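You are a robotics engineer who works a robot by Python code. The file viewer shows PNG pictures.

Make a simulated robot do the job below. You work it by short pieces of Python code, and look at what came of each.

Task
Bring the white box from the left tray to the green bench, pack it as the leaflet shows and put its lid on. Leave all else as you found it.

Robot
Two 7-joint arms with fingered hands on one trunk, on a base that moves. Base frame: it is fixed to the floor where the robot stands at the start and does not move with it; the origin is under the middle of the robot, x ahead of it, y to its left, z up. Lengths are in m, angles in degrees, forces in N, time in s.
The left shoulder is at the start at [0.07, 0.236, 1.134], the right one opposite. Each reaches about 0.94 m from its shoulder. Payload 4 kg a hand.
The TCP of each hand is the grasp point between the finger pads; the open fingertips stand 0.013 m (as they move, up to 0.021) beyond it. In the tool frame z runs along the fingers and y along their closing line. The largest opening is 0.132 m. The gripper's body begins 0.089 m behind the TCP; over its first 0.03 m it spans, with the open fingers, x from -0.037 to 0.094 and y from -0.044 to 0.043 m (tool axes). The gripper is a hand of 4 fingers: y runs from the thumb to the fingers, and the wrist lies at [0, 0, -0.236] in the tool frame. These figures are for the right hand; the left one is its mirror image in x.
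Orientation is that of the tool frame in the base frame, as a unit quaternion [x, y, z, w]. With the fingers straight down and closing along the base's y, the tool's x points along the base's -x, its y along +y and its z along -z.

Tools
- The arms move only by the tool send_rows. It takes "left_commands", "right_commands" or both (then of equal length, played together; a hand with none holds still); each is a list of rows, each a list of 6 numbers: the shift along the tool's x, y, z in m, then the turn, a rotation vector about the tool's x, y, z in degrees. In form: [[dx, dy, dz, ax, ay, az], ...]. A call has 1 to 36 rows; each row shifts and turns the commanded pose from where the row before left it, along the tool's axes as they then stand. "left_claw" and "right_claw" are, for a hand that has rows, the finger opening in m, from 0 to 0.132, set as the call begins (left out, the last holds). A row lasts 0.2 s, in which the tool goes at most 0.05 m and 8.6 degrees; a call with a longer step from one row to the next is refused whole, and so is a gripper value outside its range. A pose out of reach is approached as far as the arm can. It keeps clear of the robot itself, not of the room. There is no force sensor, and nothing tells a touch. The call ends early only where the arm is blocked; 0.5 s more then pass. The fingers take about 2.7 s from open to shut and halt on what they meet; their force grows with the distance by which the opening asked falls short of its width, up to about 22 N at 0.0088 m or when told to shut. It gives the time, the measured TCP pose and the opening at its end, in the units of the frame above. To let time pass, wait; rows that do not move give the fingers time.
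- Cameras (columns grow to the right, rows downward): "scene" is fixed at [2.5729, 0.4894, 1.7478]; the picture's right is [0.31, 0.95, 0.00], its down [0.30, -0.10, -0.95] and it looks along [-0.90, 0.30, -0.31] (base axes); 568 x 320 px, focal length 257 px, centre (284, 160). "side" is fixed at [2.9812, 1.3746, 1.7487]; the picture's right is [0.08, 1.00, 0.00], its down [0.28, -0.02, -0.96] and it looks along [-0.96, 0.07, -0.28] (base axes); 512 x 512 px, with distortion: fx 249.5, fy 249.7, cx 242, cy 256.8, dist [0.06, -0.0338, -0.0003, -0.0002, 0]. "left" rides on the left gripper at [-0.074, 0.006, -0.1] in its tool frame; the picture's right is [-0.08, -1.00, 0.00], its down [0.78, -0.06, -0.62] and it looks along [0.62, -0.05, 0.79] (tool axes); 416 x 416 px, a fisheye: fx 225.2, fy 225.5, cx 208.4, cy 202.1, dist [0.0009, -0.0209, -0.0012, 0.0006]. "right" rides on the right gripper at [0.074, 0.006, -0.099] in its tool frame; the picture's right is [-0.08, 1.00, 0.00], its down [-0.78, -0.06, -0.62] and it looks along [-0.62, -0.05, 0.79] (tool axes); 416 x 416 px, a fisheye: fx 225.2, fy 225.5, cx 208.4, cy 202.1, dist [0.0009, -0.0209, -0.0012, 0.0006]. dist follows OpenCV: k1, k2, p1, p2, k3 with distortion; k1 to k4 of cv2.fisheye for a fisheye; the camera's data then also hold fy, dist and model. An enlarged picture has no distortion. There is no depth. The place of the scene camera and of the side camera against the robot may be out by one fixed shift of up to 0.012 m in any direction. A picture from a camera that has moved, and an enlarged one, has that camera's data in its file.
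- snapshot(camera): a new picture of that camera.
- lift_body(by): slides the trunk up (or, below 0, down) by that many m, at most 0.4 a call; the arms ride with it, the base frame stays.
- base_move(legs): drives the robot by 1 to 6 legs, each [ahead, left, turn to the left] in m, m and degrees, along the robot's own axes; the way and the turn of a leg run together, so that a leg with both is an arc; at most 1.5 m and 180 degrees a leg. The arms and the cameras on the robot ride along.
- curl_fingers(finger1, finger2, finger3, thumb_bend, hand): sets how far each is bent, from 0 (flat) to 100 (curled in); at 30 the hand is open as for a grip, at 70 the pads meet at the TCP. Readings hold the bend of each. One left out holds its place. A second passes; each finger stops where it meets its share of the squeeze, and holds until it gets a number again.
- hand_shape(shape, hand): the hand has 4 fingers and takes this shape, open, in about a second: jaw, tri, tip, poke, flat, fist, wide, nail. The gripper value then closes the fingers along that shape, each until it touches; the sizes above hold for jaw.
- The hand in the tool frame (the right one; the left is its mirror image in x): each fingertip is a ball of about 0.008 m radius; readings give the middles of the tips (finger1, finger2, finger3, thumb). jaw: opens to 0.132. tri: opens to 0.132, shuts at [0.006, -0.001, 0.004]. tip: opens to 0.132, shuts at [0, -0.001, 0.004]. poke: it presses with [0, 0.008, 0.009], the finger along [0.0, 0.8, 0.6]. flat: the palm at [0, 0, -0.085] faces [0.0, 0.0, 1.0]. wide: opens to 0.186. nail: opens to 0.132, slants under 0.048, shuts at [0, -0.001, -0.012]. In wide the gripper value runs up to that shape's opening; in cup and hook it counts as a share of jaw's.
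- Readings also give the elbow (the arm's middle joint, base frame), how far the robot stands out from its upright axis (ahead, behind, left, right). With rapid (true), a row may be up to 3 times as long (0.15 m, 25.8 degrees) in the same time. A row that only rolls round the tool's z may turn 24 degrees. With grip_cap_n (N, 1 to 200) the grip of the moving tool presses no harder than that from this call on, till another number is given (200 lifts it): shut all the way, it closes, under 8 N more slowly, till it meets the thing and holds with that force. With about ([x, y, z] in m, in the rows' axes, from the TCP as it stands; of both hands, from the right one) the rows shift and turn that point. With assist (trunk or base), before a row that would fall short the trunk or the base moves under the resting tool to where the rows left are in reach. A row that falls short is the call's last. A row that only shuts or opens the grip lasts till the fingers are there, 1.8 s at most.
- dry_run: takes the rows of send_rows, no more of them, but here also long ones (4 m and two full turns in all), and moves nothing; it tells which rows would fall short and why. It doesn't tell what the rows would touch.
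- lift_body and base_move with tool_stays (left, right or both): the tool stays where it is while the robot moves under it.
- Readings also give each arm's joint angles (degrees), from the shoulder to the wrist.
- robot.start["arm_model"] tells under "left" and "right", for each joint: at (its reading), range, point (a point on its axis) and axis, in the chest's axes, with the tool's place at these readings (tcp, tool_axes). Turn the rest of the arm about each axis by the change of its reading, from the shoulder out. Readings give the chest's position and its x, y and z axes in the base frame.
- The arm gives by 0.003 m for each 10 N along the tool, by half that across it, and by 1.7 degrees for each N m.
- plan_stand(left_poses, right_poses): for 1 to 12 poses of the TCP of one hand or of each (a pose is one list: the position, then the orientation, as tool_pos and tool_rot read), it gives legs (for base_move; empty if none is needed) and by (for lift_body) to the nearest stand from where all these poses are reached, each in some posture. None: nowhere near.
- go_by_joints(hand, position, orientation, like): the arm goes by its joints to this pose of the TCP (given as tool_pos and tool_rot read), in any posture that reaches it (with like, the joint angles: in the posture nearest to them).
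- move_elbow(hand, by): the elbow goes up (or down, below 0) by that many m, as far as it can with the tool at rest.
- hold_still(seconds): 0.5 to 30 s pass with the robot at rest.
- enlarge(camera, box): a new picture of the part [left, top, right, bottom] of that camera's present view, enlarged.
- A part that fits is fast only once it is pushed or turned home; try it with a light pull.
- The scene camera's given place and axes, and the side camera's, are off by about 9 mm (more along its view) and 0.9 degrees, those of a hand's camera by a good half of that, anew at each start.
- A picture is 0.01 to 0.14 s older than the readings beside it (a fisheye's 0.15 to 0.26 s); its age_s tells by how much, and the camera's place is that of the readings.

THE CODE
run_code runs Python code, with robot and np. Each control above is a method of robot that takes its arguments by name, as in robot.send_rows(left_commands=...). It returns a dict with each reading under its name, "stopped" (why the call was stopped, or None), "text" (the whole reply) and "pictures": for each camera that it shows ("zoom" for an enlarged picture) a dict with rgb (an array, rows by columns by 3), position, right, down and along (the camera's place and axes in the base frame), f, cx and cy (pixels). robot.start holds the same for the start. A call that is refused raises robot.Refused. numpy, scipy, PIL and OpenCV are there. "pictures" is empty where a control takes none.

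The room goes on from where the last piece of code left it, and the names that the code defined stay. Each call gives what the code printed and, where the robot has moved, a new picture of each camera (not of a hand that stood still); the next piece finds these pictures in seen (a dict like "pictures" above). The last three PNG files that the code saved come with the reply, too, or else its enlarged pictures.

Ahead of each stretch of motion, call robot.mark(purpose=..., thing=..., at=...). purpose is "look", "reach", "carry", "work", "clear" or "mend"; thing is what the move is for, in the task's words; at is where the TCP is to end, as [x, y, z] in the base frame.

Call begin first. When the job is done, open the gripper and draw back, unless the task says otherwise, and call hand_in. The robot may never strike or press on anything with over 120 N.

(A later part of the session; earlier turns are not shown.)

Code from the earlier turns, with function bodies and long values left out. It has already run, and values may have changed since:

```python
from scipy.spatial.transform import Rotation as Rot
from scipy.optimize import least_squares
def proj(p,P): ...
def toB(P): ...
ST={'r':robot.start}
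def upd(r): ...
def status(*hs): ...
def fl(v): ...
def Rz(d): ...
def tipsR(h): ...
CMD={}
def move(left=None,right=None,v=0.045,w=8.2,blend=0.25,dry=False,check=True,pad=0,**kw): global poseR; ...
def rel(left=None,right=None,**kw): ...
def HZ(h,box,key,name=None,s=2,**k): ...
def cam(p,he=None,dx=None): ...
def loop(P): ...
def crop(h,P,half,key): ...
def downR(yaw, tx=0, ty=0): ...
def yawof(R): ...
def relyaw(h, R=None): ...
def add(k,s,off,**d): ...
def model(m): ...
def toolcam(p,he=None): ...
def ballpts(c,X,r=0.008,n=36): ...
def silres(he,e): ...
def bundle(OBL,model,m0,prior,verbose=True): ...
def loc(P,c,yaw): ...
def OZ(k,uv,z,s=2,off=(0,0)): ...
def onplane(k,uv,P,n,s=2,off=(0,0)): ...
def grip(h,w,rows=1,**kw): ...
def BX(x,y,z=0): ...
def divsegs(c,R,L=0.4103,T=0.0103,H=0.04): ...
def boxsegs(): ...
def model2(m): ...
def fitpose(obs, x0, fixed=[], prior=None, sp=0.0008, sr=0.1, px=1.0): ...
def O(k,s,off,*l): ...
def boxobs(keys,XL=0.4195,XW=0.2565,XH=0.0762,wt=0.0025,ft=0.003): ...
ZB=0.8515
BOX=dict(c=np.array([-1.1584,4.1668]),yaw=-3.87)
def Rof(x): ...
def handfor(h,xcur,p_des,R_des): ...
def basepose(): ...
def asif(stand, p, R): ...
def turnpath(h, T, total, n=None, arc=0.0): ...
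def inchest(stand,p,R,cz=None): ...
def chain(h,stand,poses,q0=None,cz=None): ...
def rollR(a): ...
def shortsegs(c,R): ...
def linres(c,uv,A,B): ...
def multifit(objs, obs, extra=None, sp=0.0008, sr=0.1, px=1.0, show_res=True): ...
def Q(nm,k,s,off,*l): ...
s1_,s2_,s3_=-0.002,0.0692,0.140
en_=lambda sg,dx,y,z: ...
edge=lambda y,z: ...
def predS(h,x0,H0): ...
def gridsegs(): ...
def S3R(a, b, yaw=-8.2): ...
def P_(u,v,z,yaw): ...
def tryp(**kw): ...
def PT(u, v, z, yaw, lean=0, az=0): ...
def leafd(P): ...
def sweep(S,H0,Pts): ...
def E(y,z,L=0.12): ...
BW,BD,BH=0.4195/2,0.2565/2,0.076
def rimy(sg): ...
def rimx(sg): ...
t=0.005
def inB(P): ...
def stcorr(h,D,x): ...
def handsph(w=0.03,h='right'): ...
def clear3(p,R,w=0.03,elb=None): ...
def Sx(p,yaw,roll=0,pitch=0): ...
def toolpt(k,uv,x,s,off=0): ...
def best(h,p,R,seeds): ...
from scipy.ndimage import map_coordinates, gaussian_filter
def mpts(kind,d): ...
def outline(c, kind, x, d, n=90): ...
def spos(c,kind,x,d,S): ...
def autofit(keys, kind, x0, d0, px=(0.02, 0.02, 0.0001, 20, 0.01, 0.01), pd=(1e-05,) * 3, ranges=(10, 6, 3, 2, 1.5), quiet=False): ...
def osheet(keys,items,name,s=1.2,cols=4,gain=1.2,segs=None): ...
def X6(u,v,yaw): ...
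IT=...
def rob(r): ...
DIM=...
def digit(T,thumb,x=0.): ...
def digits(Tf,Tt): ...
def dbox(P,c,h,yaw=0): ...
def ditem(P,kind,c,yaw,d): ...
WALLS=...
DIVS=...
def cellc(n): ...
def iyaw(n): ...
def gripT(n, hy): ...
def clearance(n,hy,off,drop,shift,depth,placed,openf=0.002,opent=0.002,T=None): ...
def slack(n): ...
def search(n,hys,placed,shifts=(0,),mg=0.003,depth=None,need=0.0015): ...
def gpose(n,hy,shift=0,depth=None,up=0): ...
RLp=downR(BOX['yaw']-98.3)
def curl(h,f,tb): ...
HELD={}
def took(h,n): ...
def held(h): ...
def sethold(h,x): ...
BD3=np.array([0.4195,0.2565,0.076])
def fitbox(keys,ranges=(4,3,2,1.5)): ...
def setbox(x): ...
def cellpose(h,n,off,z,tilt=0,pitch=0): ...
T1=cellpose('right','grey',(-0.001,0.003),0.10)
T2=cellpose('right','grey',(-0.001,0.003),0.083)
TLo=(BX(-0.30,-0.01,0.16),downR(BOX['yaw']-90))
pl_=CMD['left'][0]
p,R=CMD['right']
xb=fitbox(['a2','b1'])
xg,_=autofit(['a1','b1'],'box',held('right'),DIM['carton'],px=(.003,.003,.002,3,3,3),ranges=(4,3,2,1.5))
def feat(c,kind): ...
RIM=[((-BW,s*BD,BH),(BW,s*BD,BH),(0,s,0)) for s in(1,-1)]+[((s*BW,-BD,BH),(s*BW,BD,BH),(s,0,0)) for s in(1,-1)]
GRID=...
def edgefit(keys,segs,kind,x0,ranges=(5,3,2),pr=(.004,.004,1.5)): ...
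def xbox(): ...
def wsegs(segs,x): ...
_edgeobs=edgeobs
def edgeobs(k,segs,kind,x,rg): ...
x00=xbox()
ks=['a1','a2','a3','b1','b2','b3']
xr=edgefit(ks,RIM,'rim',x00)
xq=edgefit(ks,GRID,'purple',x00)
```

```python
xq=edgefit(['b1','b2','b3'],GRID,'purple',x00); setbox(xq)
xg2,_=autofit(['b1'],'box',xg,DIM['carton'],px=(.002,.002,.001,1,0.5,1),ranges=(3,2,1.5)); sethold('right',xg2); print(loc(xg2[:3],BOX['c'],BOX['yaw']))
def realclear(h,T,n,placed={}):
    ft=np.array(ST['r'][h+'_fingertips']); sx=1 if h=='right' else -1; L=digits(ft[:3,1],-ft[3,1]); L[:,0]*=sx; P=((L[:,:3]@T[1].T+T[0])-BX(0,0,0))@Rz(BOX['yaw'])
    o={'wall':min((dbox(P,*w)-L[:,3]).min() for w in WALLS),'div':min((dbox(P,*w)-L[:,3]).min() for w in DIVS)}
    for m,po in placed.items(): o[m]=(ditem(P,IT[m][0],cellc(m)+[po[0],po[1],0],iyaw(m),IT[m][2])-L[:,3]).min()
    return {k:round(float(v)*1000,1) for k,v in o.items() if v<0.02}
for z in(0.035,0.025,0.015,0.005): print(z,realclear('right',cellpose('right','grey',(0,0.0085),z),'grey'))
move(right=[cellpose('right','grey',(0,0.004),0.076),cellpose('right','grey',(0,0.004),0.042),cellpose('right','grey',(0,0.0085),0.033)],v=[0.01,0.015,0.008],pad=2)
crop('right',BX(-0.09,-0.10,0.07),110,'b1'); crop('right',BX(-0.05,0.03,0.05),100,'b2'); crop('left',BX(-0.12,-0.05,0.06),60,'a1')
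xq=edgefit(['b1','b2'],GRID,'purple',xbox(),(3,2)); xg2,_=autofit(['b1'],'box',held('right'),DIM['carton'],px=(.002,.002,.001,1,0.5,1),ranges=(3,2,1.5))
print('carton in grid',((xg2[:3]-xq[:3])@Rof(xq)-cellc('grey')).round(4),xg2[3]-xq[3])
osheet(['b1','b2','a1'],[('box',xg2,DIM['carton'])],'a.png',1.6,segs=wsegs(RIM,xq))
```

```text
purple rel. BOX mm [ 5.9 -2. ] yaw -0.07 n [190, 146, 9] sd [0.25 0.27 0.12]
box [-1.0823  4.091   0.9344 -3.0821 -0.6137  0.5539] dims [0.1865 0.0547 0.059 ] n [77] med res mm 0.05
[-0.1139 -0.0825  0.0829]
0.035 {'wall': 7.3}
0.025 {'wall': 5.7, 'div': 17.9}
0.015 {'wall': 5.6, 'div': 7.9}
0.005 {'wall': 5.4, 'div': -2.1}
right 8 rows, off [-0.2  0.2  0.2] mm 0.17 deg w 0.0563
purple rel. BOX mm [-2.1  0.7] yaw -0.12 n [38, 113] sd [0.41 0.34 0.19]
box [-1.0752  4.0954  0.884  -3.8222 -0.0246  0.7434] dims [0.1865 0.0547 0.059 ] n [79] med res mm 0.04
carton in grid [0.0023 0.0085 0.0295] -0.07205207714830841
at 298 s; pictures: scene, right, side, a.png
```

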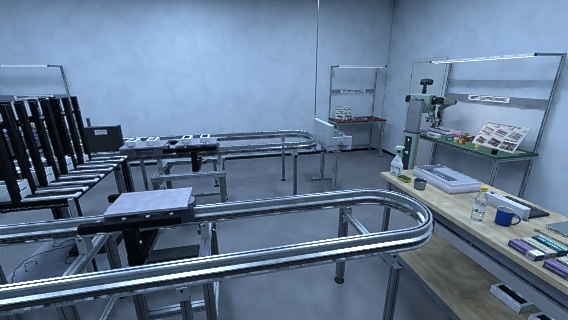

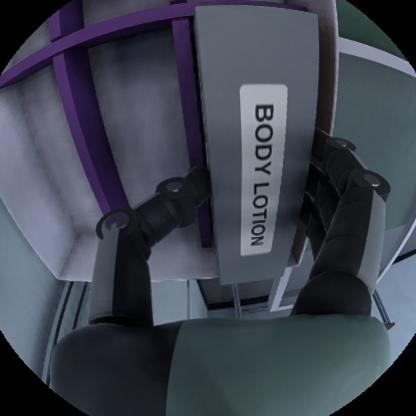

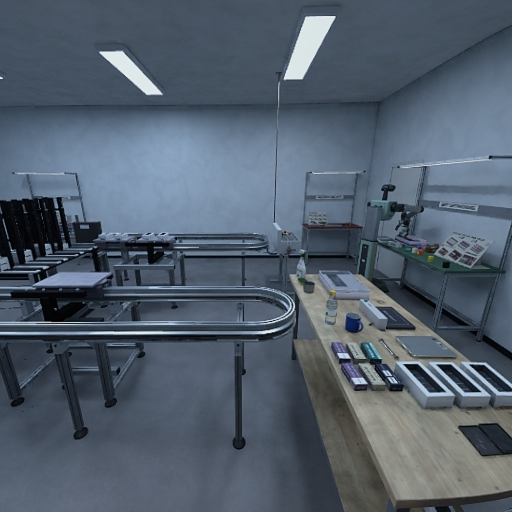

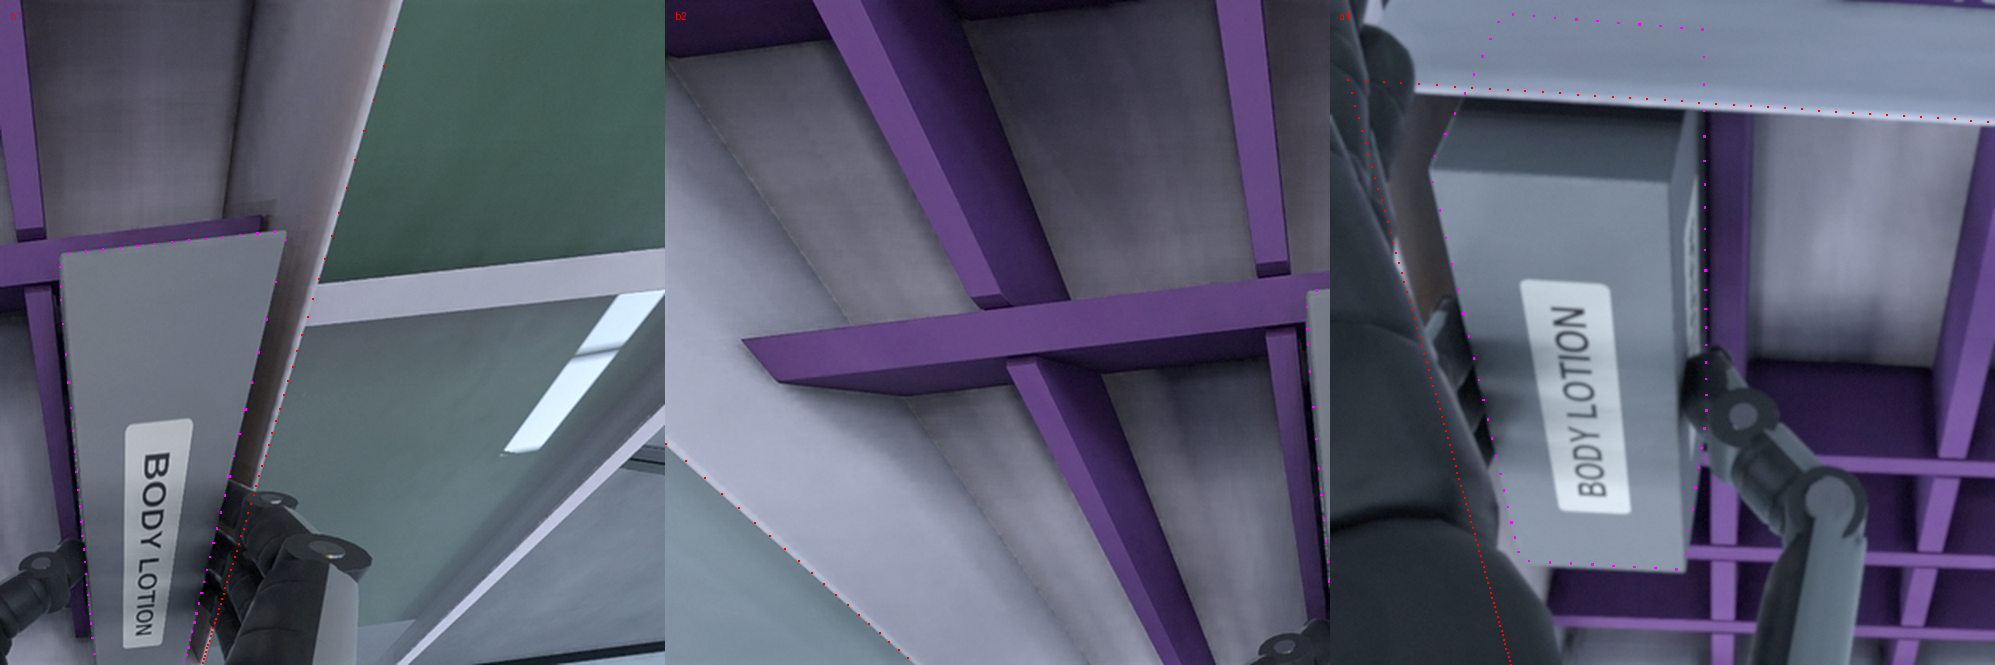

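```python
sethold('right',xg2)
move(right=[cellpose('right','grey',(-0.001,0.0083),0.006)],v=0.012)
robot.mark(purpose='clear',thing='grey carton',at=fl(toB(CMD['right'][0]+[0,0,0.09])))
curl('right',36.5,65)
p,R=CMD['right']; rel(right=[0,0,0.055],v=0.03)
PL={'grey':(-0.001,0.0085)}
HZ('right',None,'b0'); crop('left',BX(-0.12,-0.05,0.06),60,'a1')
hy=IT['brown'][1][3]+90; Tg=gpose('brown',hy,-0.024,0.008)
wr=[(p+[0.02,0.005,0.09],R),(np.array([-0.75,4.15,0.995]),downR(-130)),(Tg[0]+[-0.02,0,0.075],Tg[1]),(Tg[0]+[0,0,0.06],Tg[1])]
print(tryp(right=wr+[Tg]))
robot.mark(purpose='reach',thing='brown carton',at=fl(toB(Tg[0])))
move(right=wr,right_claw=0.118,pad=2); status()
crop('right',IT['brown'][1][:3]+[0,0,0.04],130,'g1')
IT['brown'][1:]=autofit(['g1'],*IT['brown'],px=(.005,.005,2e-5,3,.01,.01),ranges=(5,3,2,1.5))
osheet(['b0','a1','g1'],[IT['brown'],IT['pink'],IT['green']],'a.png',1.5)
```

```text
right 4 rows, off [0.1 0.6 1.9] mm 0.52 deg w 0.0561
300.6 right w 0.0702 [37.0, 37.0, 36.0, 65.0] [[0.0233, 0.0622, 0.0048], [0.0005, 0.0619, 0.0037], [-0.0224, 0.0634, 0.0049], [0.0, -0.0186, 0.0036]] None
right 3 rows, off [ 1.3 -0.1 -0.6] mm 0.2 deg w 0.0703
OK
right 17 rows, off [-1.9  0.3 -0.8] mm 0.24 deg w 0.1188
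t 306.1 base(room) [-0.9197  3.6139] 110.65 chest z 1.4011
left [-1.2685  4.1768  1.0126] y [-0.0689 -0.9976 -0.0036] z [-0.0041  0.0039 -1.    ] w 0.1319 bend [30.0, 29.0, 30.0, 27.0] 
    q [92.5, 12.9, -112.3, 59.9, -71.7, 12.4, -66.1] elb [-1.333   3.9035  1.4045]
right [-0.4946  4.1401  0.9662] y [-0.9586 -0.2847  0.0003] z [ 0.0006 -0.0028 -1.    ] w 0.1188 bend [34.0, 34.0, 34.0, 34.0] 
    q [93.6, 94.5, -115.2, 100.0, -68.7, -4.1, 9.2] elb [-0.3997  3.8903  1.3897]
box [ -0.4731   4.1467   0.8515 106.993    0.0035   0.0001] dims [0.1865 0.0547 0.059 ] n [90] med res mm 0.02
at 306 s; pictures: scene, right, side, a.png
```

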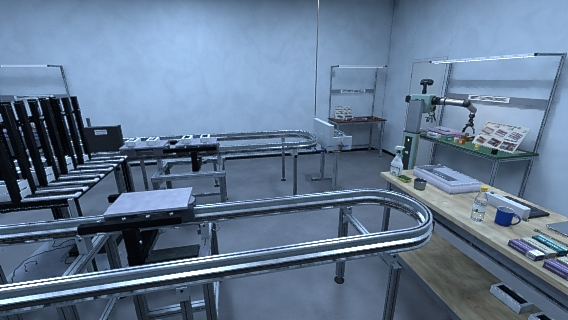

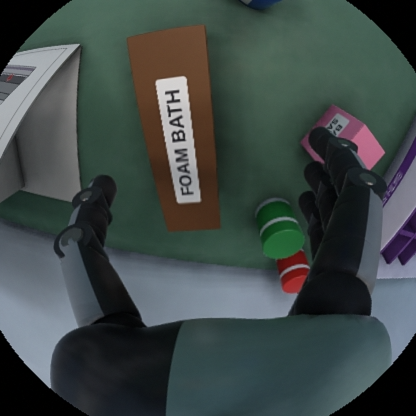

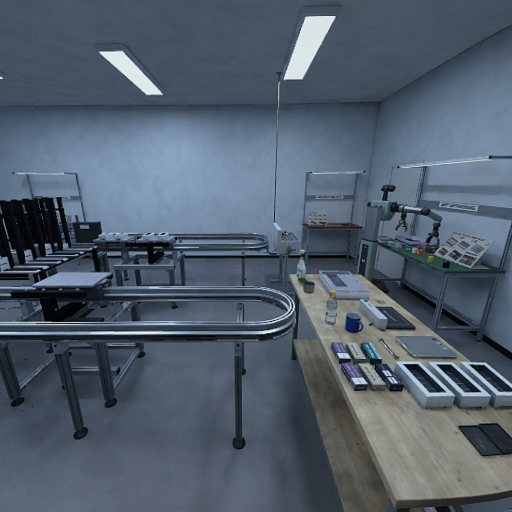

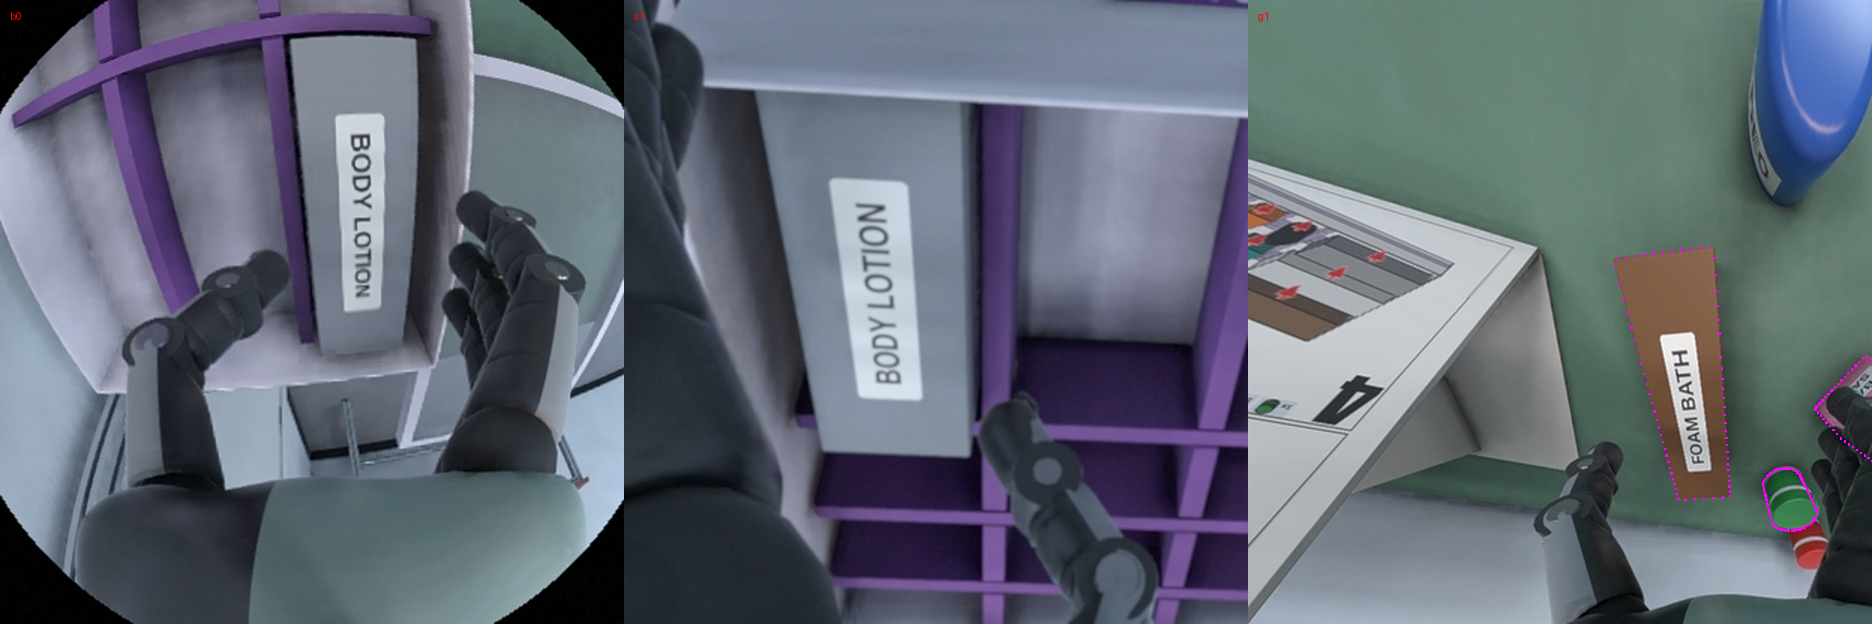

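```python
hy=IT['brown'][1][3]+90; Tg=gpose('brown',hy,-0.024,0.008)
move(right=[(Tg[0]+[0,0,0.03],Tg[1]),Tg],v=0.025)
curl('right',85,42.5)
crop('right',IT['brown'][1][:3]+[0,0,0.04],150,'g1')
IT['brown'][1:]=autofit(['g1'],*IT['brown'],px=(.005,.005,2e-5,3,.01,.01),ranges=(4,3,2,1.5)); took('right','brown'); HELD['right']['goal']=176
p,R=CMD['right']
T1=cellpose('right','brown',(0,-0.003),0.105); T2=cellpose('right','brown',(0,-0.003),0.083)
wr=[(p+[0,0,0.04],R),(p+[-0.02,0.005,0.10],R),(np.array([-0.78,4.20,1.008]),downR(-125)),T1,T2]
S=move(right=wr+[cellpose('right','brown',(0,-0.008),0.004)],dry=True)['right']
W=sweep(S,HELD['right']['H'],mpts('box',DIM['carton'])@Rof(HELD['right']['x']).T+HELD['right']['x'][:3]); print([round(float(w[:,2].min()),3) for w in W]); print([round(float(w[:,1].max()),3) for w in W])
osheet(['g1'],[IT['brown']],'a.png',1.5)
```

```text
right 4 rows, off [-0.3  0.1  0.1] mm 0.29 deg w 0.1188
308.6 right w 0.0668 [60.0, 60.0, 60.0, 45.0] [[0.0227, 0.0234, 0.0073], [-0.0001, 0.0234, 0.0074], [-0.0225, 0.0246, 0.0068], [0.0003, -0.0547, 0.0028]] None
box [ -0.4715   4.1471   0.8515 106.6521   0.0042   0.    ] dims [0.1865 0.0547 0.059 ] n [24] med res mm 0.01
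18 rows; every row is in reach
[0.851, 0.874, 0.917, 0.951, 0.952, 0.952, 0.952, 0.952, 0.953, 0.953, 0.953, 0.954, 0.955, 0.955, 0.956, 0.956, 0.923, 0.878, 0.856]
[4.244, 4.244, 4.246, 4.252, 4.262, 4.272, 4.28, 4.287, 4.293, 4.296, 4.298, 4.297, 4.297, 4.295, 4.293, 4.291, 4.289, 4.287, 4.285]
at 309 s; pictures: scene, right, side, a.png
```

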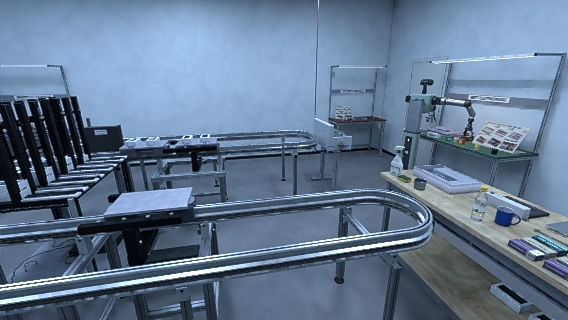

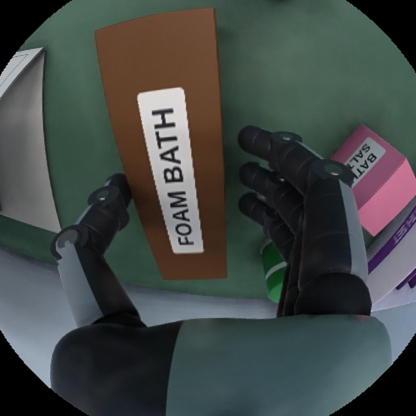

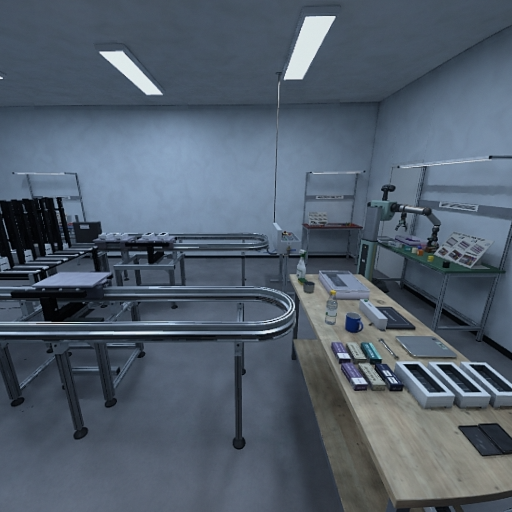

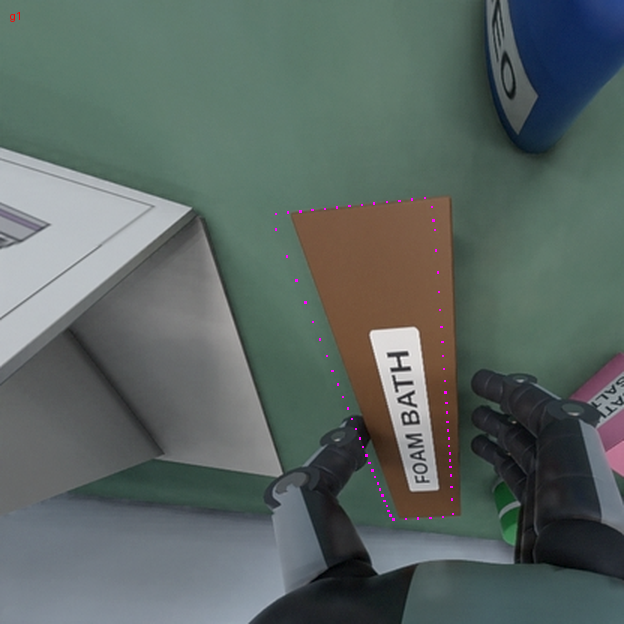

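```python
r=upd(robot.hold_still(seconds=0.5)); print(r['clock'],r['right_grip_width'],r['right_bend'],r['right_fingertips'])
crop('right',IT['brown'][1][:3]+[0,0,0.04],110,'g1'); osheet(['g1'],[IT['brown']],'a.png',1.8)
```

```text
309.2 0.0592 [72.0, 72.0, 72.0, 40.0] [[0.0228, 0.0068, 0.0008], [0.0007, 0.0071, 0.0006], [-0.0228, 0.0063, 0.0009], [-0.0008, -0.0644, 0.0038]]
at 309 s; pictures: scene, side, a.png
```

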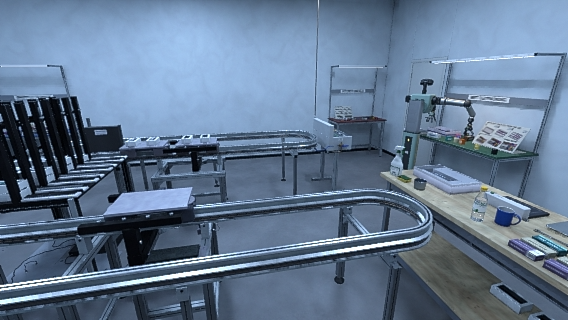

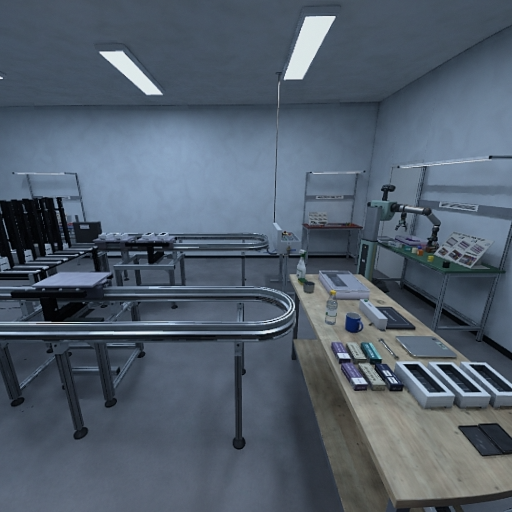

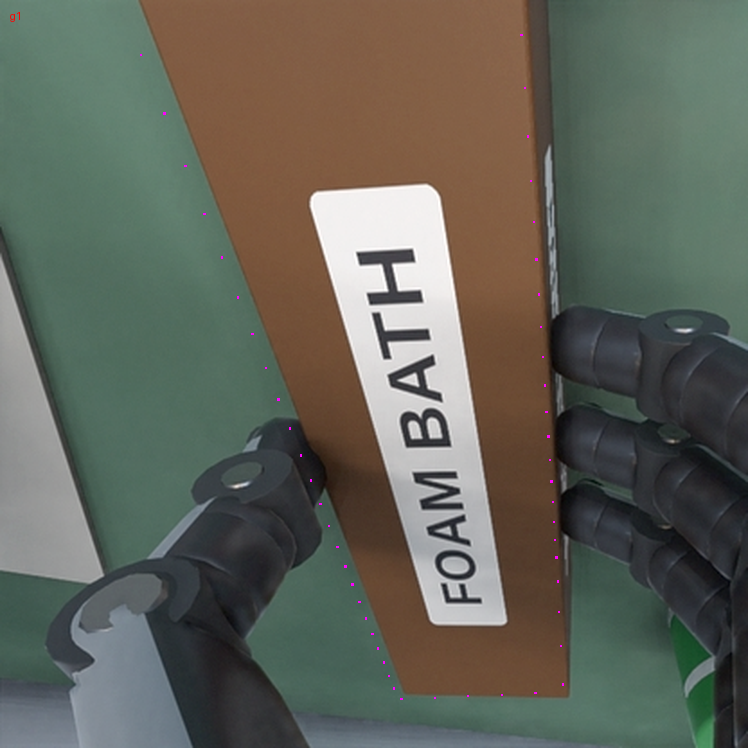

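```python
crop('right',IT['brown'][1][:3]+[0,0,0.04],150,'g1')
xg,_=autofit(['g1'],*IT['brown'],px=(.005,.005,.001,3,.5,3),ranges=(7,5,3,2,1.5)); IT['brown'][1]=xg; took('right','brown'); HELD['right']['goal']=176
robot.mark(purpose='carry',thing='brown carton',at=fl(toB(cellpose('right','brown',(0,-0.008),0.004)[0])))
rel(right=[0,0,0.035],v=0.02,pad=1)
crop('right',held('right')[:3]+[0,0,0.04],150,'g2'); xg2,_=autofit(['g2'],'box',held('right'),DIM['carton'],px=(.003,.003,.003,3,3,3),ranges=(4,3,2,1.5)); print(held('right').round(4), ST['r']['right_bend'],ST['r']['right_fingertips'])
print('tips in carton',((tipsR('right')-xg2[:3])@Rof(xg2)).round(4))
osheet(['g1','g2'],[('box',xg2,DIM['carton'])],'a.png',1.5)
```

```text
box [ -0.4743   4.1466   0.851  107.3098  -0.9032   0.3385] dims [0.1865 0.0547 0.059 ] n [90] med res mm 0.2
right 4 rows, off [ 0.2  0.4 -0.2] mm 0.08 deg w 0.0574
box [ -0.474    4.1477   0.8858 106.5434  -3.6873   6.5501] dims [0.1865 0.0547 0.059 ] n [50] med res mm 0.22
[ -0.4744   4.1466   0.886  107.3152  -0.8937   0.3501] [73.0, 73.0, 73.0, 43.0] [[0.0231, 0.004, 0.0], [0.0002, 0.0044, -0.0003], [-0.023, 0.0045, 0.0001], [0.0005, -0.0637, 0.0006]]
tips in carton [[-0.0206  0.033   0.054 ]
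 [ 0.0023  0.0335  0.0527]
 [ 0.0254  0.0336  0.0507]
 [ 0.0025 -0.0343  0.0595]]
at 311 s; pictures: scene, right, side, a.png
```

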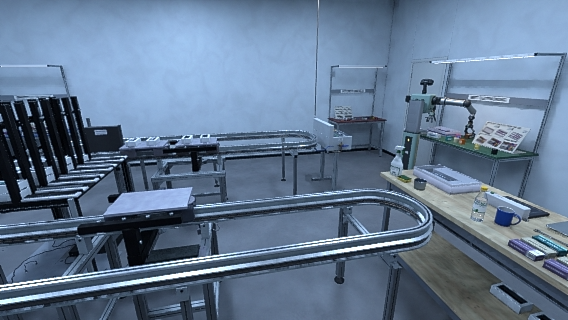

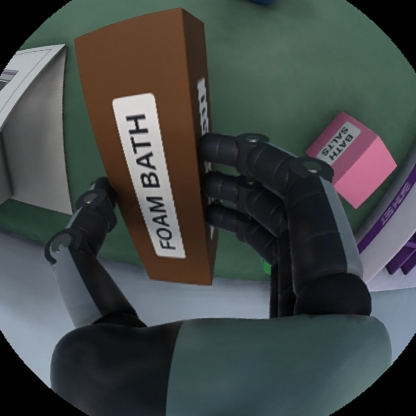

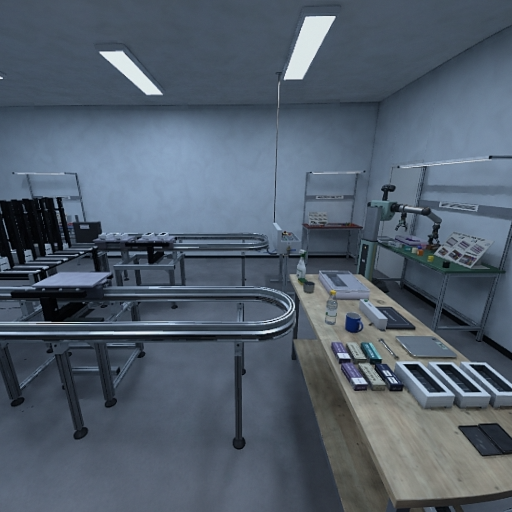

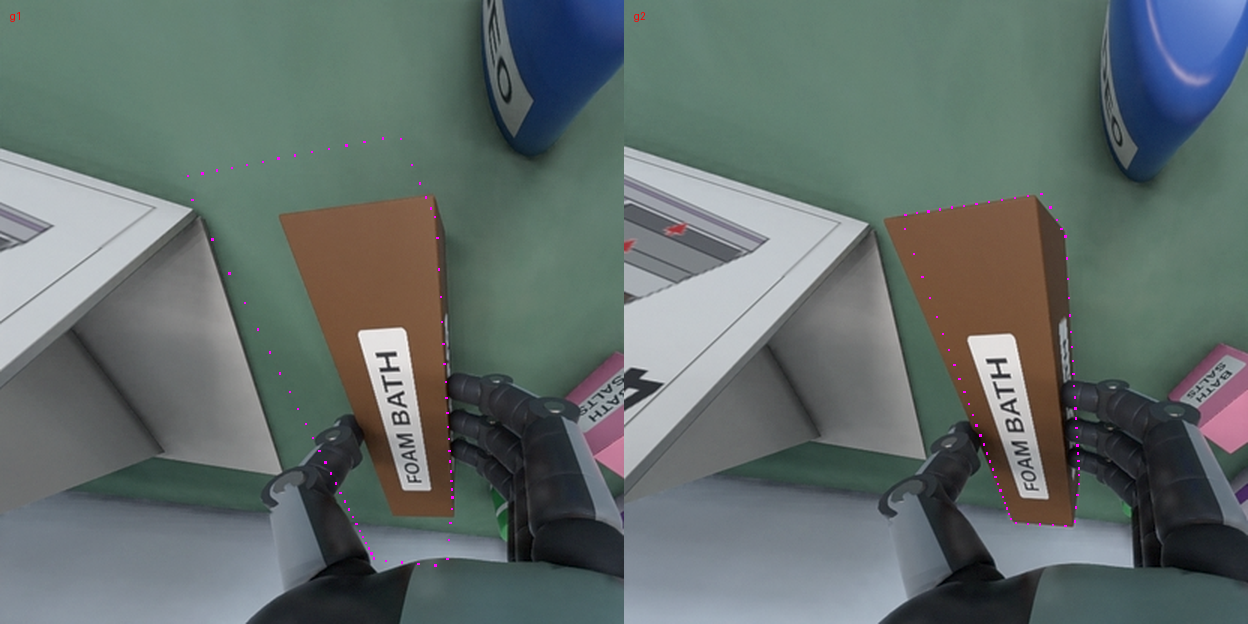

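```python
a,b,h=DIM['carton']/[2,2,1]
# picture top = carton's -x end (near), picture right = +y (fingers)
xg3=fitpose(O('g2',1.5,624,((884,219),(-a,-b,h)),((1035,195),(-a,b,h)),((1074,526),(a,b,h)),((1010,521),(a,-b,h)),((1067,234),(-a,b,0))),xg2,sp=1e-5,sr=1e-3)
xg3,_=autofit(['g2'],'box',xg3,DIM['carton'],px=(.003,.003,.003,3,3,3),ranges=(2,1.5))
print('tips in carton',((tipsR('right')-xg3[:3])@Rof(xg3)).round(4)); print((mpts('box',DIM['carton'])@Rof(xg3).T+xg3[:3])[:4,2]-ZB)
```

```text
pose [ -0.4738   4.1468   0.8893 106.4327  -0.5484   8.6045] sd [0.0008 0.0004 0.0009 0.3045 0.5109 0.8176] 
 res [ 0.6 -0.   0.1  0.3 -1.5  0.9  0.9  0.3 -0.9 -1.6]
box [ -0.4736   4.1467   0.8894 106.8156  -0.4228   7.9156] dims [0.1865 0.0547 0.059 ] n [81] med res mm 0.04
tips in carton [[-0.0226  0.0339  0.0483]
 [ 0.0003  0.0344  0.0483]
 [ 0.0235  0.0345  0.0477]
 [ 0.0002 -0.0332  0.0568]]
[0.0334 0.0348 0.0424 0.041 ]
at 311 s; pictures: none, as the robot has not moved
```

```python
robot.mark(purpose='mend',thing='brown carton',at=fl(toB(CMD['right'][0]+[0,0,-0.036])))
rel(right=[0,0,-0.035],v=0.015)
curl('right',58,37)
crop('right',IT['brown'][1][:3]+[0,0,0.04],150,'g1')
x0=IT['brown'][1].copy(); x0[2]=ZB; x0[4:]=0
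IT['brown'][1:]=autofit(['g1'],'box',x0,DIM['carton'],px=(.005,.005,2e-5,3,.01,.01),ranges=(7,5,3,2,1.5)); osheet(['g1'],[IT['brown']],'a.png',1.5)
Tg=gpose('brown',IT['brown'][1][3]+90,-0.017,0.0105); print((Tg[0]-CMD['right'][0])@Tg[1], ((tipsR('right')-IT['brown'][1][:3])@Rof(IT['brown'][1])).round(4))
```

```text
right 4 rows, off [-0.5  0.6 -0.2] mm 0.07 deg w 0.0574
312.9 right w 0.0845 [58.0, 58.0, 58.0, 39.0] [[0.023, 0.0295, 0.0046], [0.0003, 0.0296, 0.0046], [-0.023, 0.0285, 0.0053], [0.0008, -0.0674, 0.0026]] None
box [ -0.4718   4.1478   0.8515 106.3233   0.0005  -0.0008] dims [0.1865 0.0547 0.059 ] n [89] med res mm 0.02
[-0.0008 -0.0085  0.0023] [[-0.0239  0.0547  0.0505]
 [-0.0012  0.0551  0.0504]
 [ 0.0221  0.0543  0.0497]
 [-0.0005 -0.0419  0.0527]]
at 313 s; pictures: scene, right, side, a.png
```

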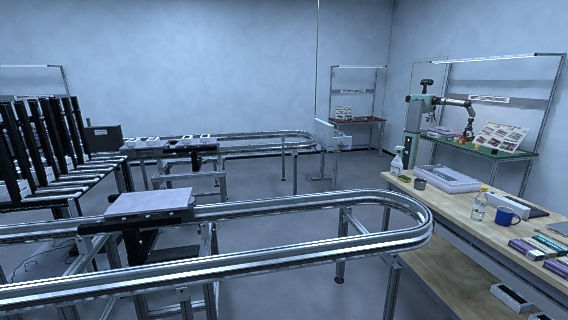

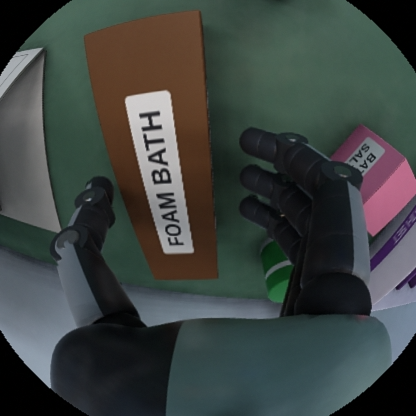

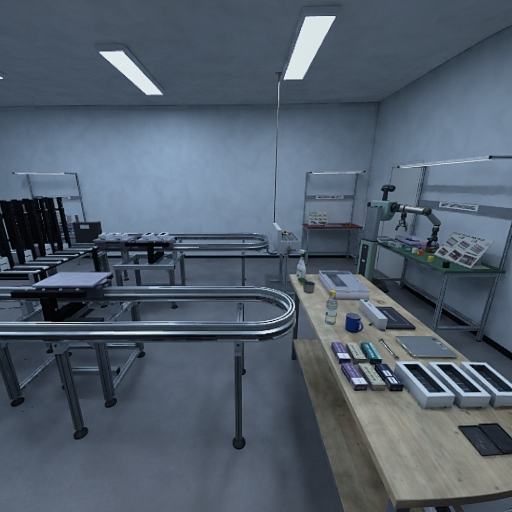

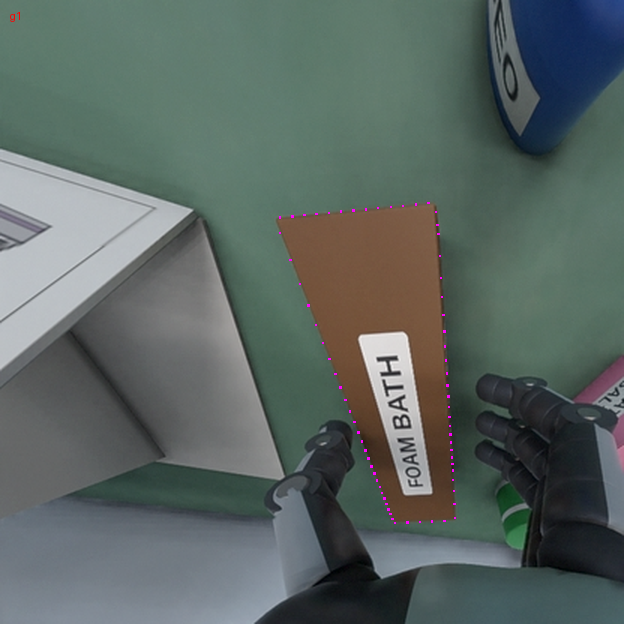

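```python
Tg=gpose('brown',IT['brown'][1][3]+90,-0.017,0.012)
move(right=[Tg],v=0.01)
curl('right',69,48)
took('right','brown'); HELD['right']['goal']=176
robot.mark(purpose='carry',thing='brown carton',at=fl(toB(cellpose('right','brown',(0,-0.008),0.004)[0])))
r=upd(robot.hold_still(seconds=0.5)); print(r['right_bend'],r['right_fingertips'])
rel(right=[0,0,0.035],v=0.02,pad=1)
def inhand(h,half=150,key='g2',ranges=(7,5,3,2,1.5),px=(.004,.004,.003,3,4,4),more=[]):
    n=HELD[h]['n']; k,_,d=IT[n]; x0=held(h); crop(h,x0[:3]+[0,0,0.04],half,key); x,_=autofit([key]+more,k,x0,d,px=px,ranges=ranges)
    print('shift mm',((x-x0)[:3]*1000).round(1),(x-x0)[3:].round(1),ST['r'][h+'_bend'],'\ntips in item',((tipsR(h)-x[:3])@Rof(x)).round(4).tolist()); return x
xg=inhand('right'); osheet(['g2'],[('box',xg,DIM['carton'])],'a.png',1.5)
```

```text
right 1 rows, off [0.9 1.3 0.5] mm 0.39 deg w 0.0838
314.8 right w 0.0565 [64.0, 64.0, 64.0, 48.0] [[0.0229, 0.0172, 0.0082], [0.0003, 0.0172, 0.0068], [-0.0226, 0.0174, 0.0082], [0.0003, -0.0506, 0.0021]] None
[63.0, 63.0, 63.0, 49.0] [[0.0235, 0.0192, 0.008], [0.0001, 0.0183, 0.0085], [-0.0238, 0.0183, 0.0077], [0.0001, -0.0495, 0.0028]]
right 4 rows, off [0.4 0.3 1.1] mm 0.29 deg w 0.0566
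box [ -0.4715   4.1477   0.8869 106.2663  -0.0134  -2.7655] dims [0.1865 0.0547 0.059 ] n [90] med res mm 0.0
shift mm [ 0.2 -0.2  0.2] [-0.1  0.  -2.8] [63.0, 63.0, 63.0, 49.0] 
tips in item [[-0.023, 0.0335, 0.0461], [0.0004, 0.0328, 0.0456], [0.0243, 0.0329, 0.0464], [0.0008, -0.0352, 0.0479]]
at 316 s; pictures: scene, right, side, a.png
```

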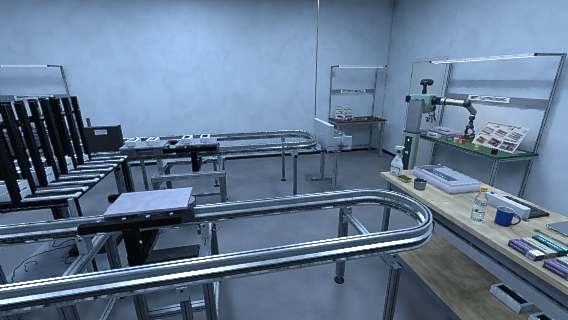

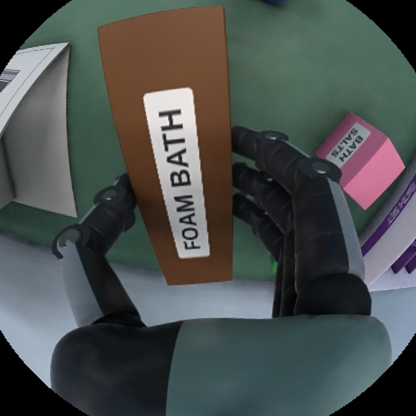

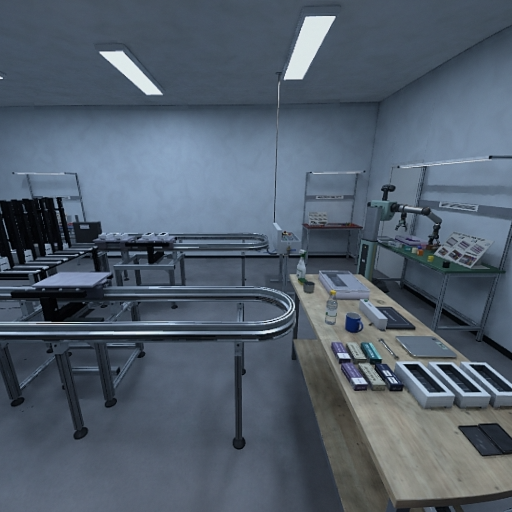

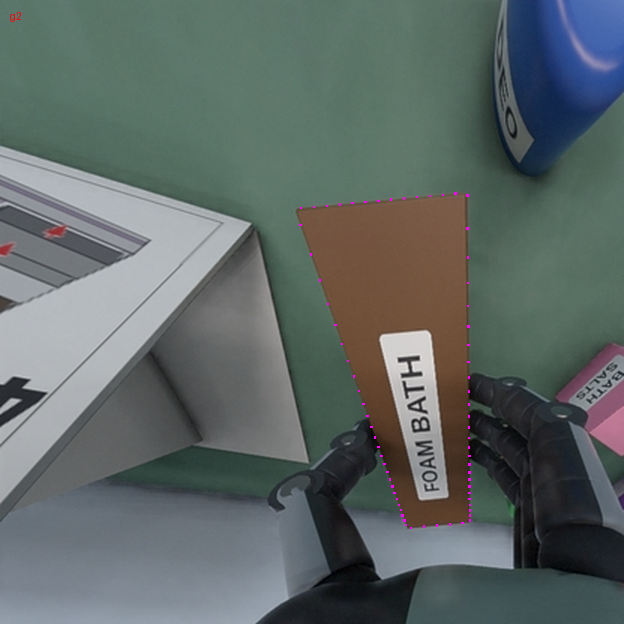

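```python
sethold('right',xg); p,R=CMD['right']
T1=cellpose('right','brown',(0,-0.003),0.105); T2=cellpose('right','brown',(0,-0.003),0.083)
move(right=[(p+[-0.02,0.005,0.065],R),(np.array([-0.78,4.20,1.005]),downR(-125)),T1,T2],pad=2)
crop('left',BX(-0.12,0.06,0.08),80,'a1'); crop('right',BX(-0.05,-0.02,0.05),110,'b2')
xg=inhand('right',more=['a1'],ranges=(4,3,2,1.5))
xq=edgefit(['g2','b2'],GRID,'purple',xbox(),(4,3,2)); xl=edgefit(['a1'],GRID,'purple',xbox(),(4,3,2))
print('carton in grid',((xg[:3]-xq[:3])@Rof(xq)-cellc('brown')).round(4),xg[3]-xq[3])
osheet(['g2','b2','a1'],[('box',xg,DIM['carton'])],'a.png',1.6,segs=wsegs(RIM,xq))
sethold('right',xg)
for tl in(0,4,8): print(tl,[realclear('right',cellpose('right','brown',(0,-0.0085+0.04*np.tan(np.radians(tl))),z+0.027*np.sin(np.radians(tl)),tl),'brown') for z in(0.02,0.01,0.006)])
```

```text
right 18 rows, off [-1.4  0.9  4. ] mm 0.29 deg w 0.0564
box [ -1.0663   4.2578   0.9359 176.3725  -0.2655  -0.1604] dims [0.1865 0.0547 0.059 ] n [87, 60] med res mm 0.29
shift mm [-0.2  0.1 -0.8] [-0.  -0.2 -0.1] [63.0, 63.0, 63.0, 49.0] 
tips in item [[-0.023, 0.0339, 0.0478], [0.0004, 0.0331, 0.0472], [0.0243, 0.0331, 0.048], [0.0006, -0.0347, 0.0492]]
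purple rel. BOX mm [0.4 1.1] yaw -0.11 n [92, 117] sd [0.25 0.35 0.18]
purple rel. BOX mm [-2.6  1.2] yaw 0.15 n [72] sd [0.55 0.72 0.43]
carton in grid [-0.0019 -0.0035  0.0814] 180.11522082442698
0 [{'wall': 1.3, 'div': 18.0}, {'wall': -0.1, 'div': 8.0}, {'wall': -0.5, 'div': 4.0}]
4 [{'wall': 2.9, 'div': 17.4}, {'wall': 2.2, 'div': 7.4}, {'wall': 1.8, 'div': 3.4}]
8 [{'wall': 3.9, 'div': 16.6}, {'wall': 3.9, 'div': 6.6}, {'wall': 3.9, 'div': 2.6}]
at 320 s; pictures: scene, right, side, a.png
```

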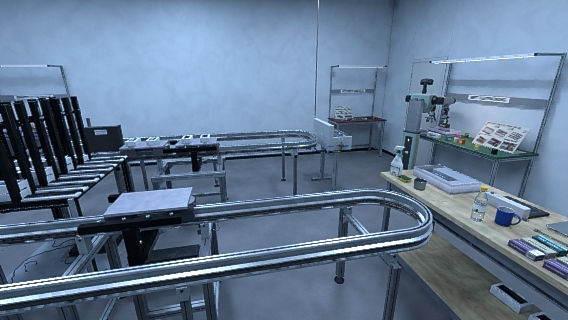

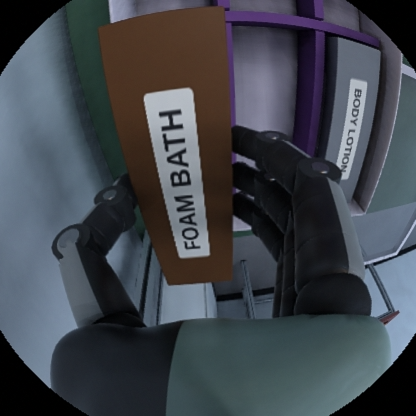

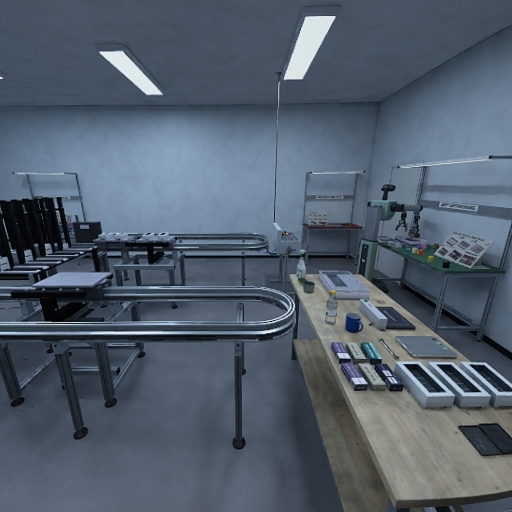

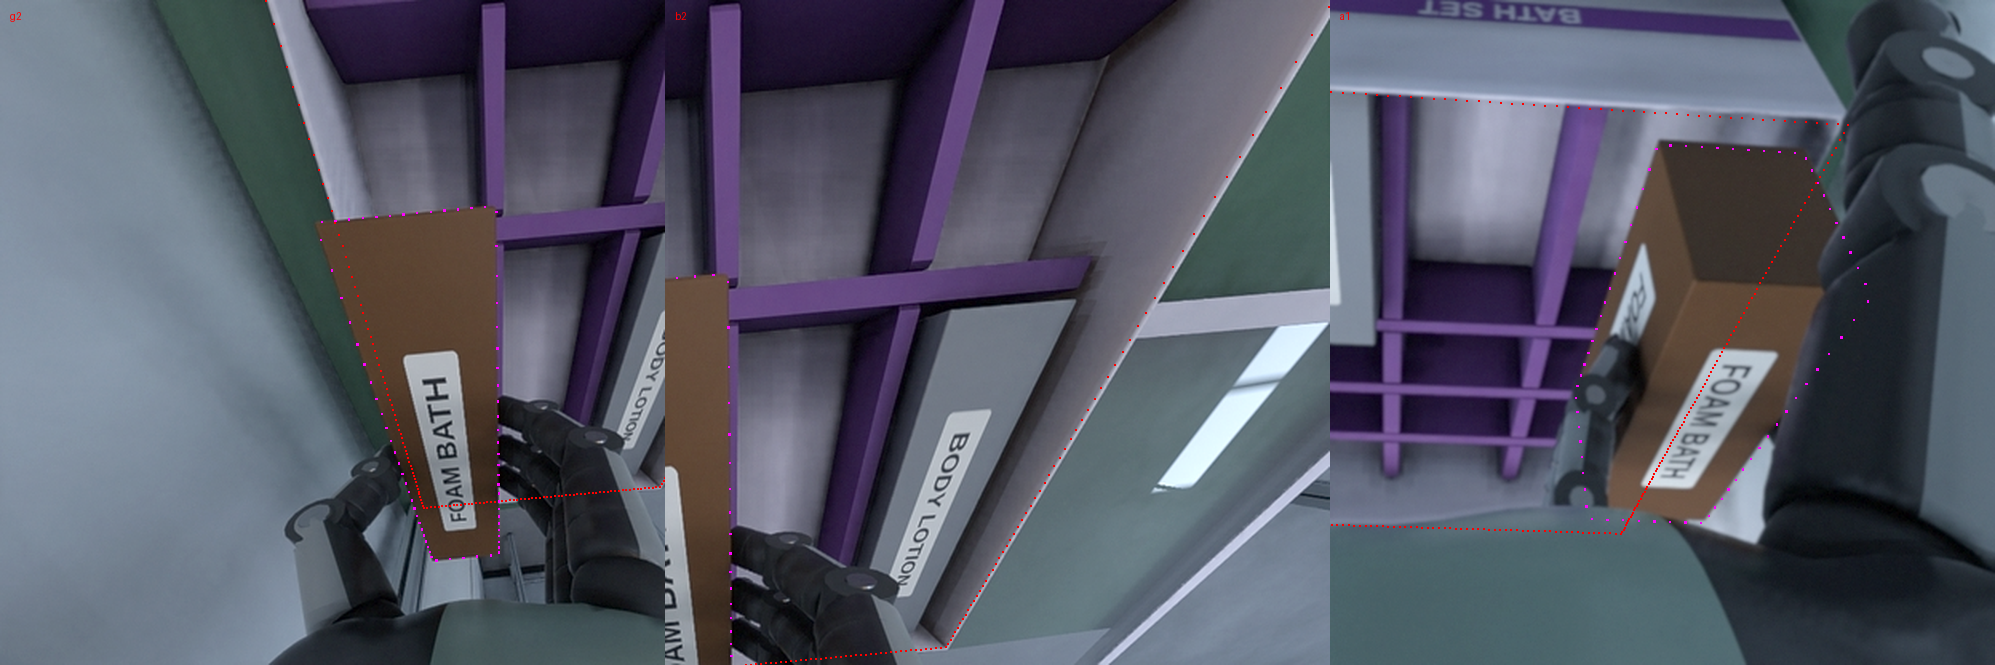

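```python
BOX['c']=BOX['c']+np.array([0.0,0.001])
oy=-0.0085+0.04*np.tan(np.radians(7))
move(right=[cellpose('right','brown',(-0.001,oy),0.055,7),cellpose('right','brown',(-0.001,oy),0.025,7),cellpose('right','brown',(-0.001,oy),0.0075,7)],v=[0.015,0.015,0.01],w=4,pad=1)
crop('left',BX(-0.12,0.08,0.06),60,'a1'); crop('right',BX(-0.1,0.10,0.07),110,'b2')
robot.mark(purpose='clear',thing='brown carton',at=fl(toB(CMD['right'][0]+[0,0,0.06])))
curl('right',57,45)
p,R=CMD['right']; move(right=[(p-R[:,2]*0.02,R),(p-R[:,2]*0.06+[0.01,-0.005,0],R)],v=0.025,pad=1)
crop('left',BX(-0.12,0.08,0.06),60,'a2'); HZ('right',None,'b0')
osheet(['a1','b2','a2','b0'],[],'a.png',1.2); PL['brown']=(-0.001,-0.004)
```

```text
right 8 rows, off [-1.5 -0.1  3.5] mm 0.27 deg w 0.057
323.5 right w 0.0686 [56.0, 56.0, 56.0, 48.0] [[0.0236, 0.0299, 0.0085], [-0.0006, 0.0306, 0.0078], [-0.0219, 0.0301, 0.0086], [0.0002, -0.0503, 0.0051]] None
right 5 rows, off [ 0.8  0.3 -3. ] mm 0.14 deg w 0.0708
at 326 s; pictures: scene, right, side, a.png
```

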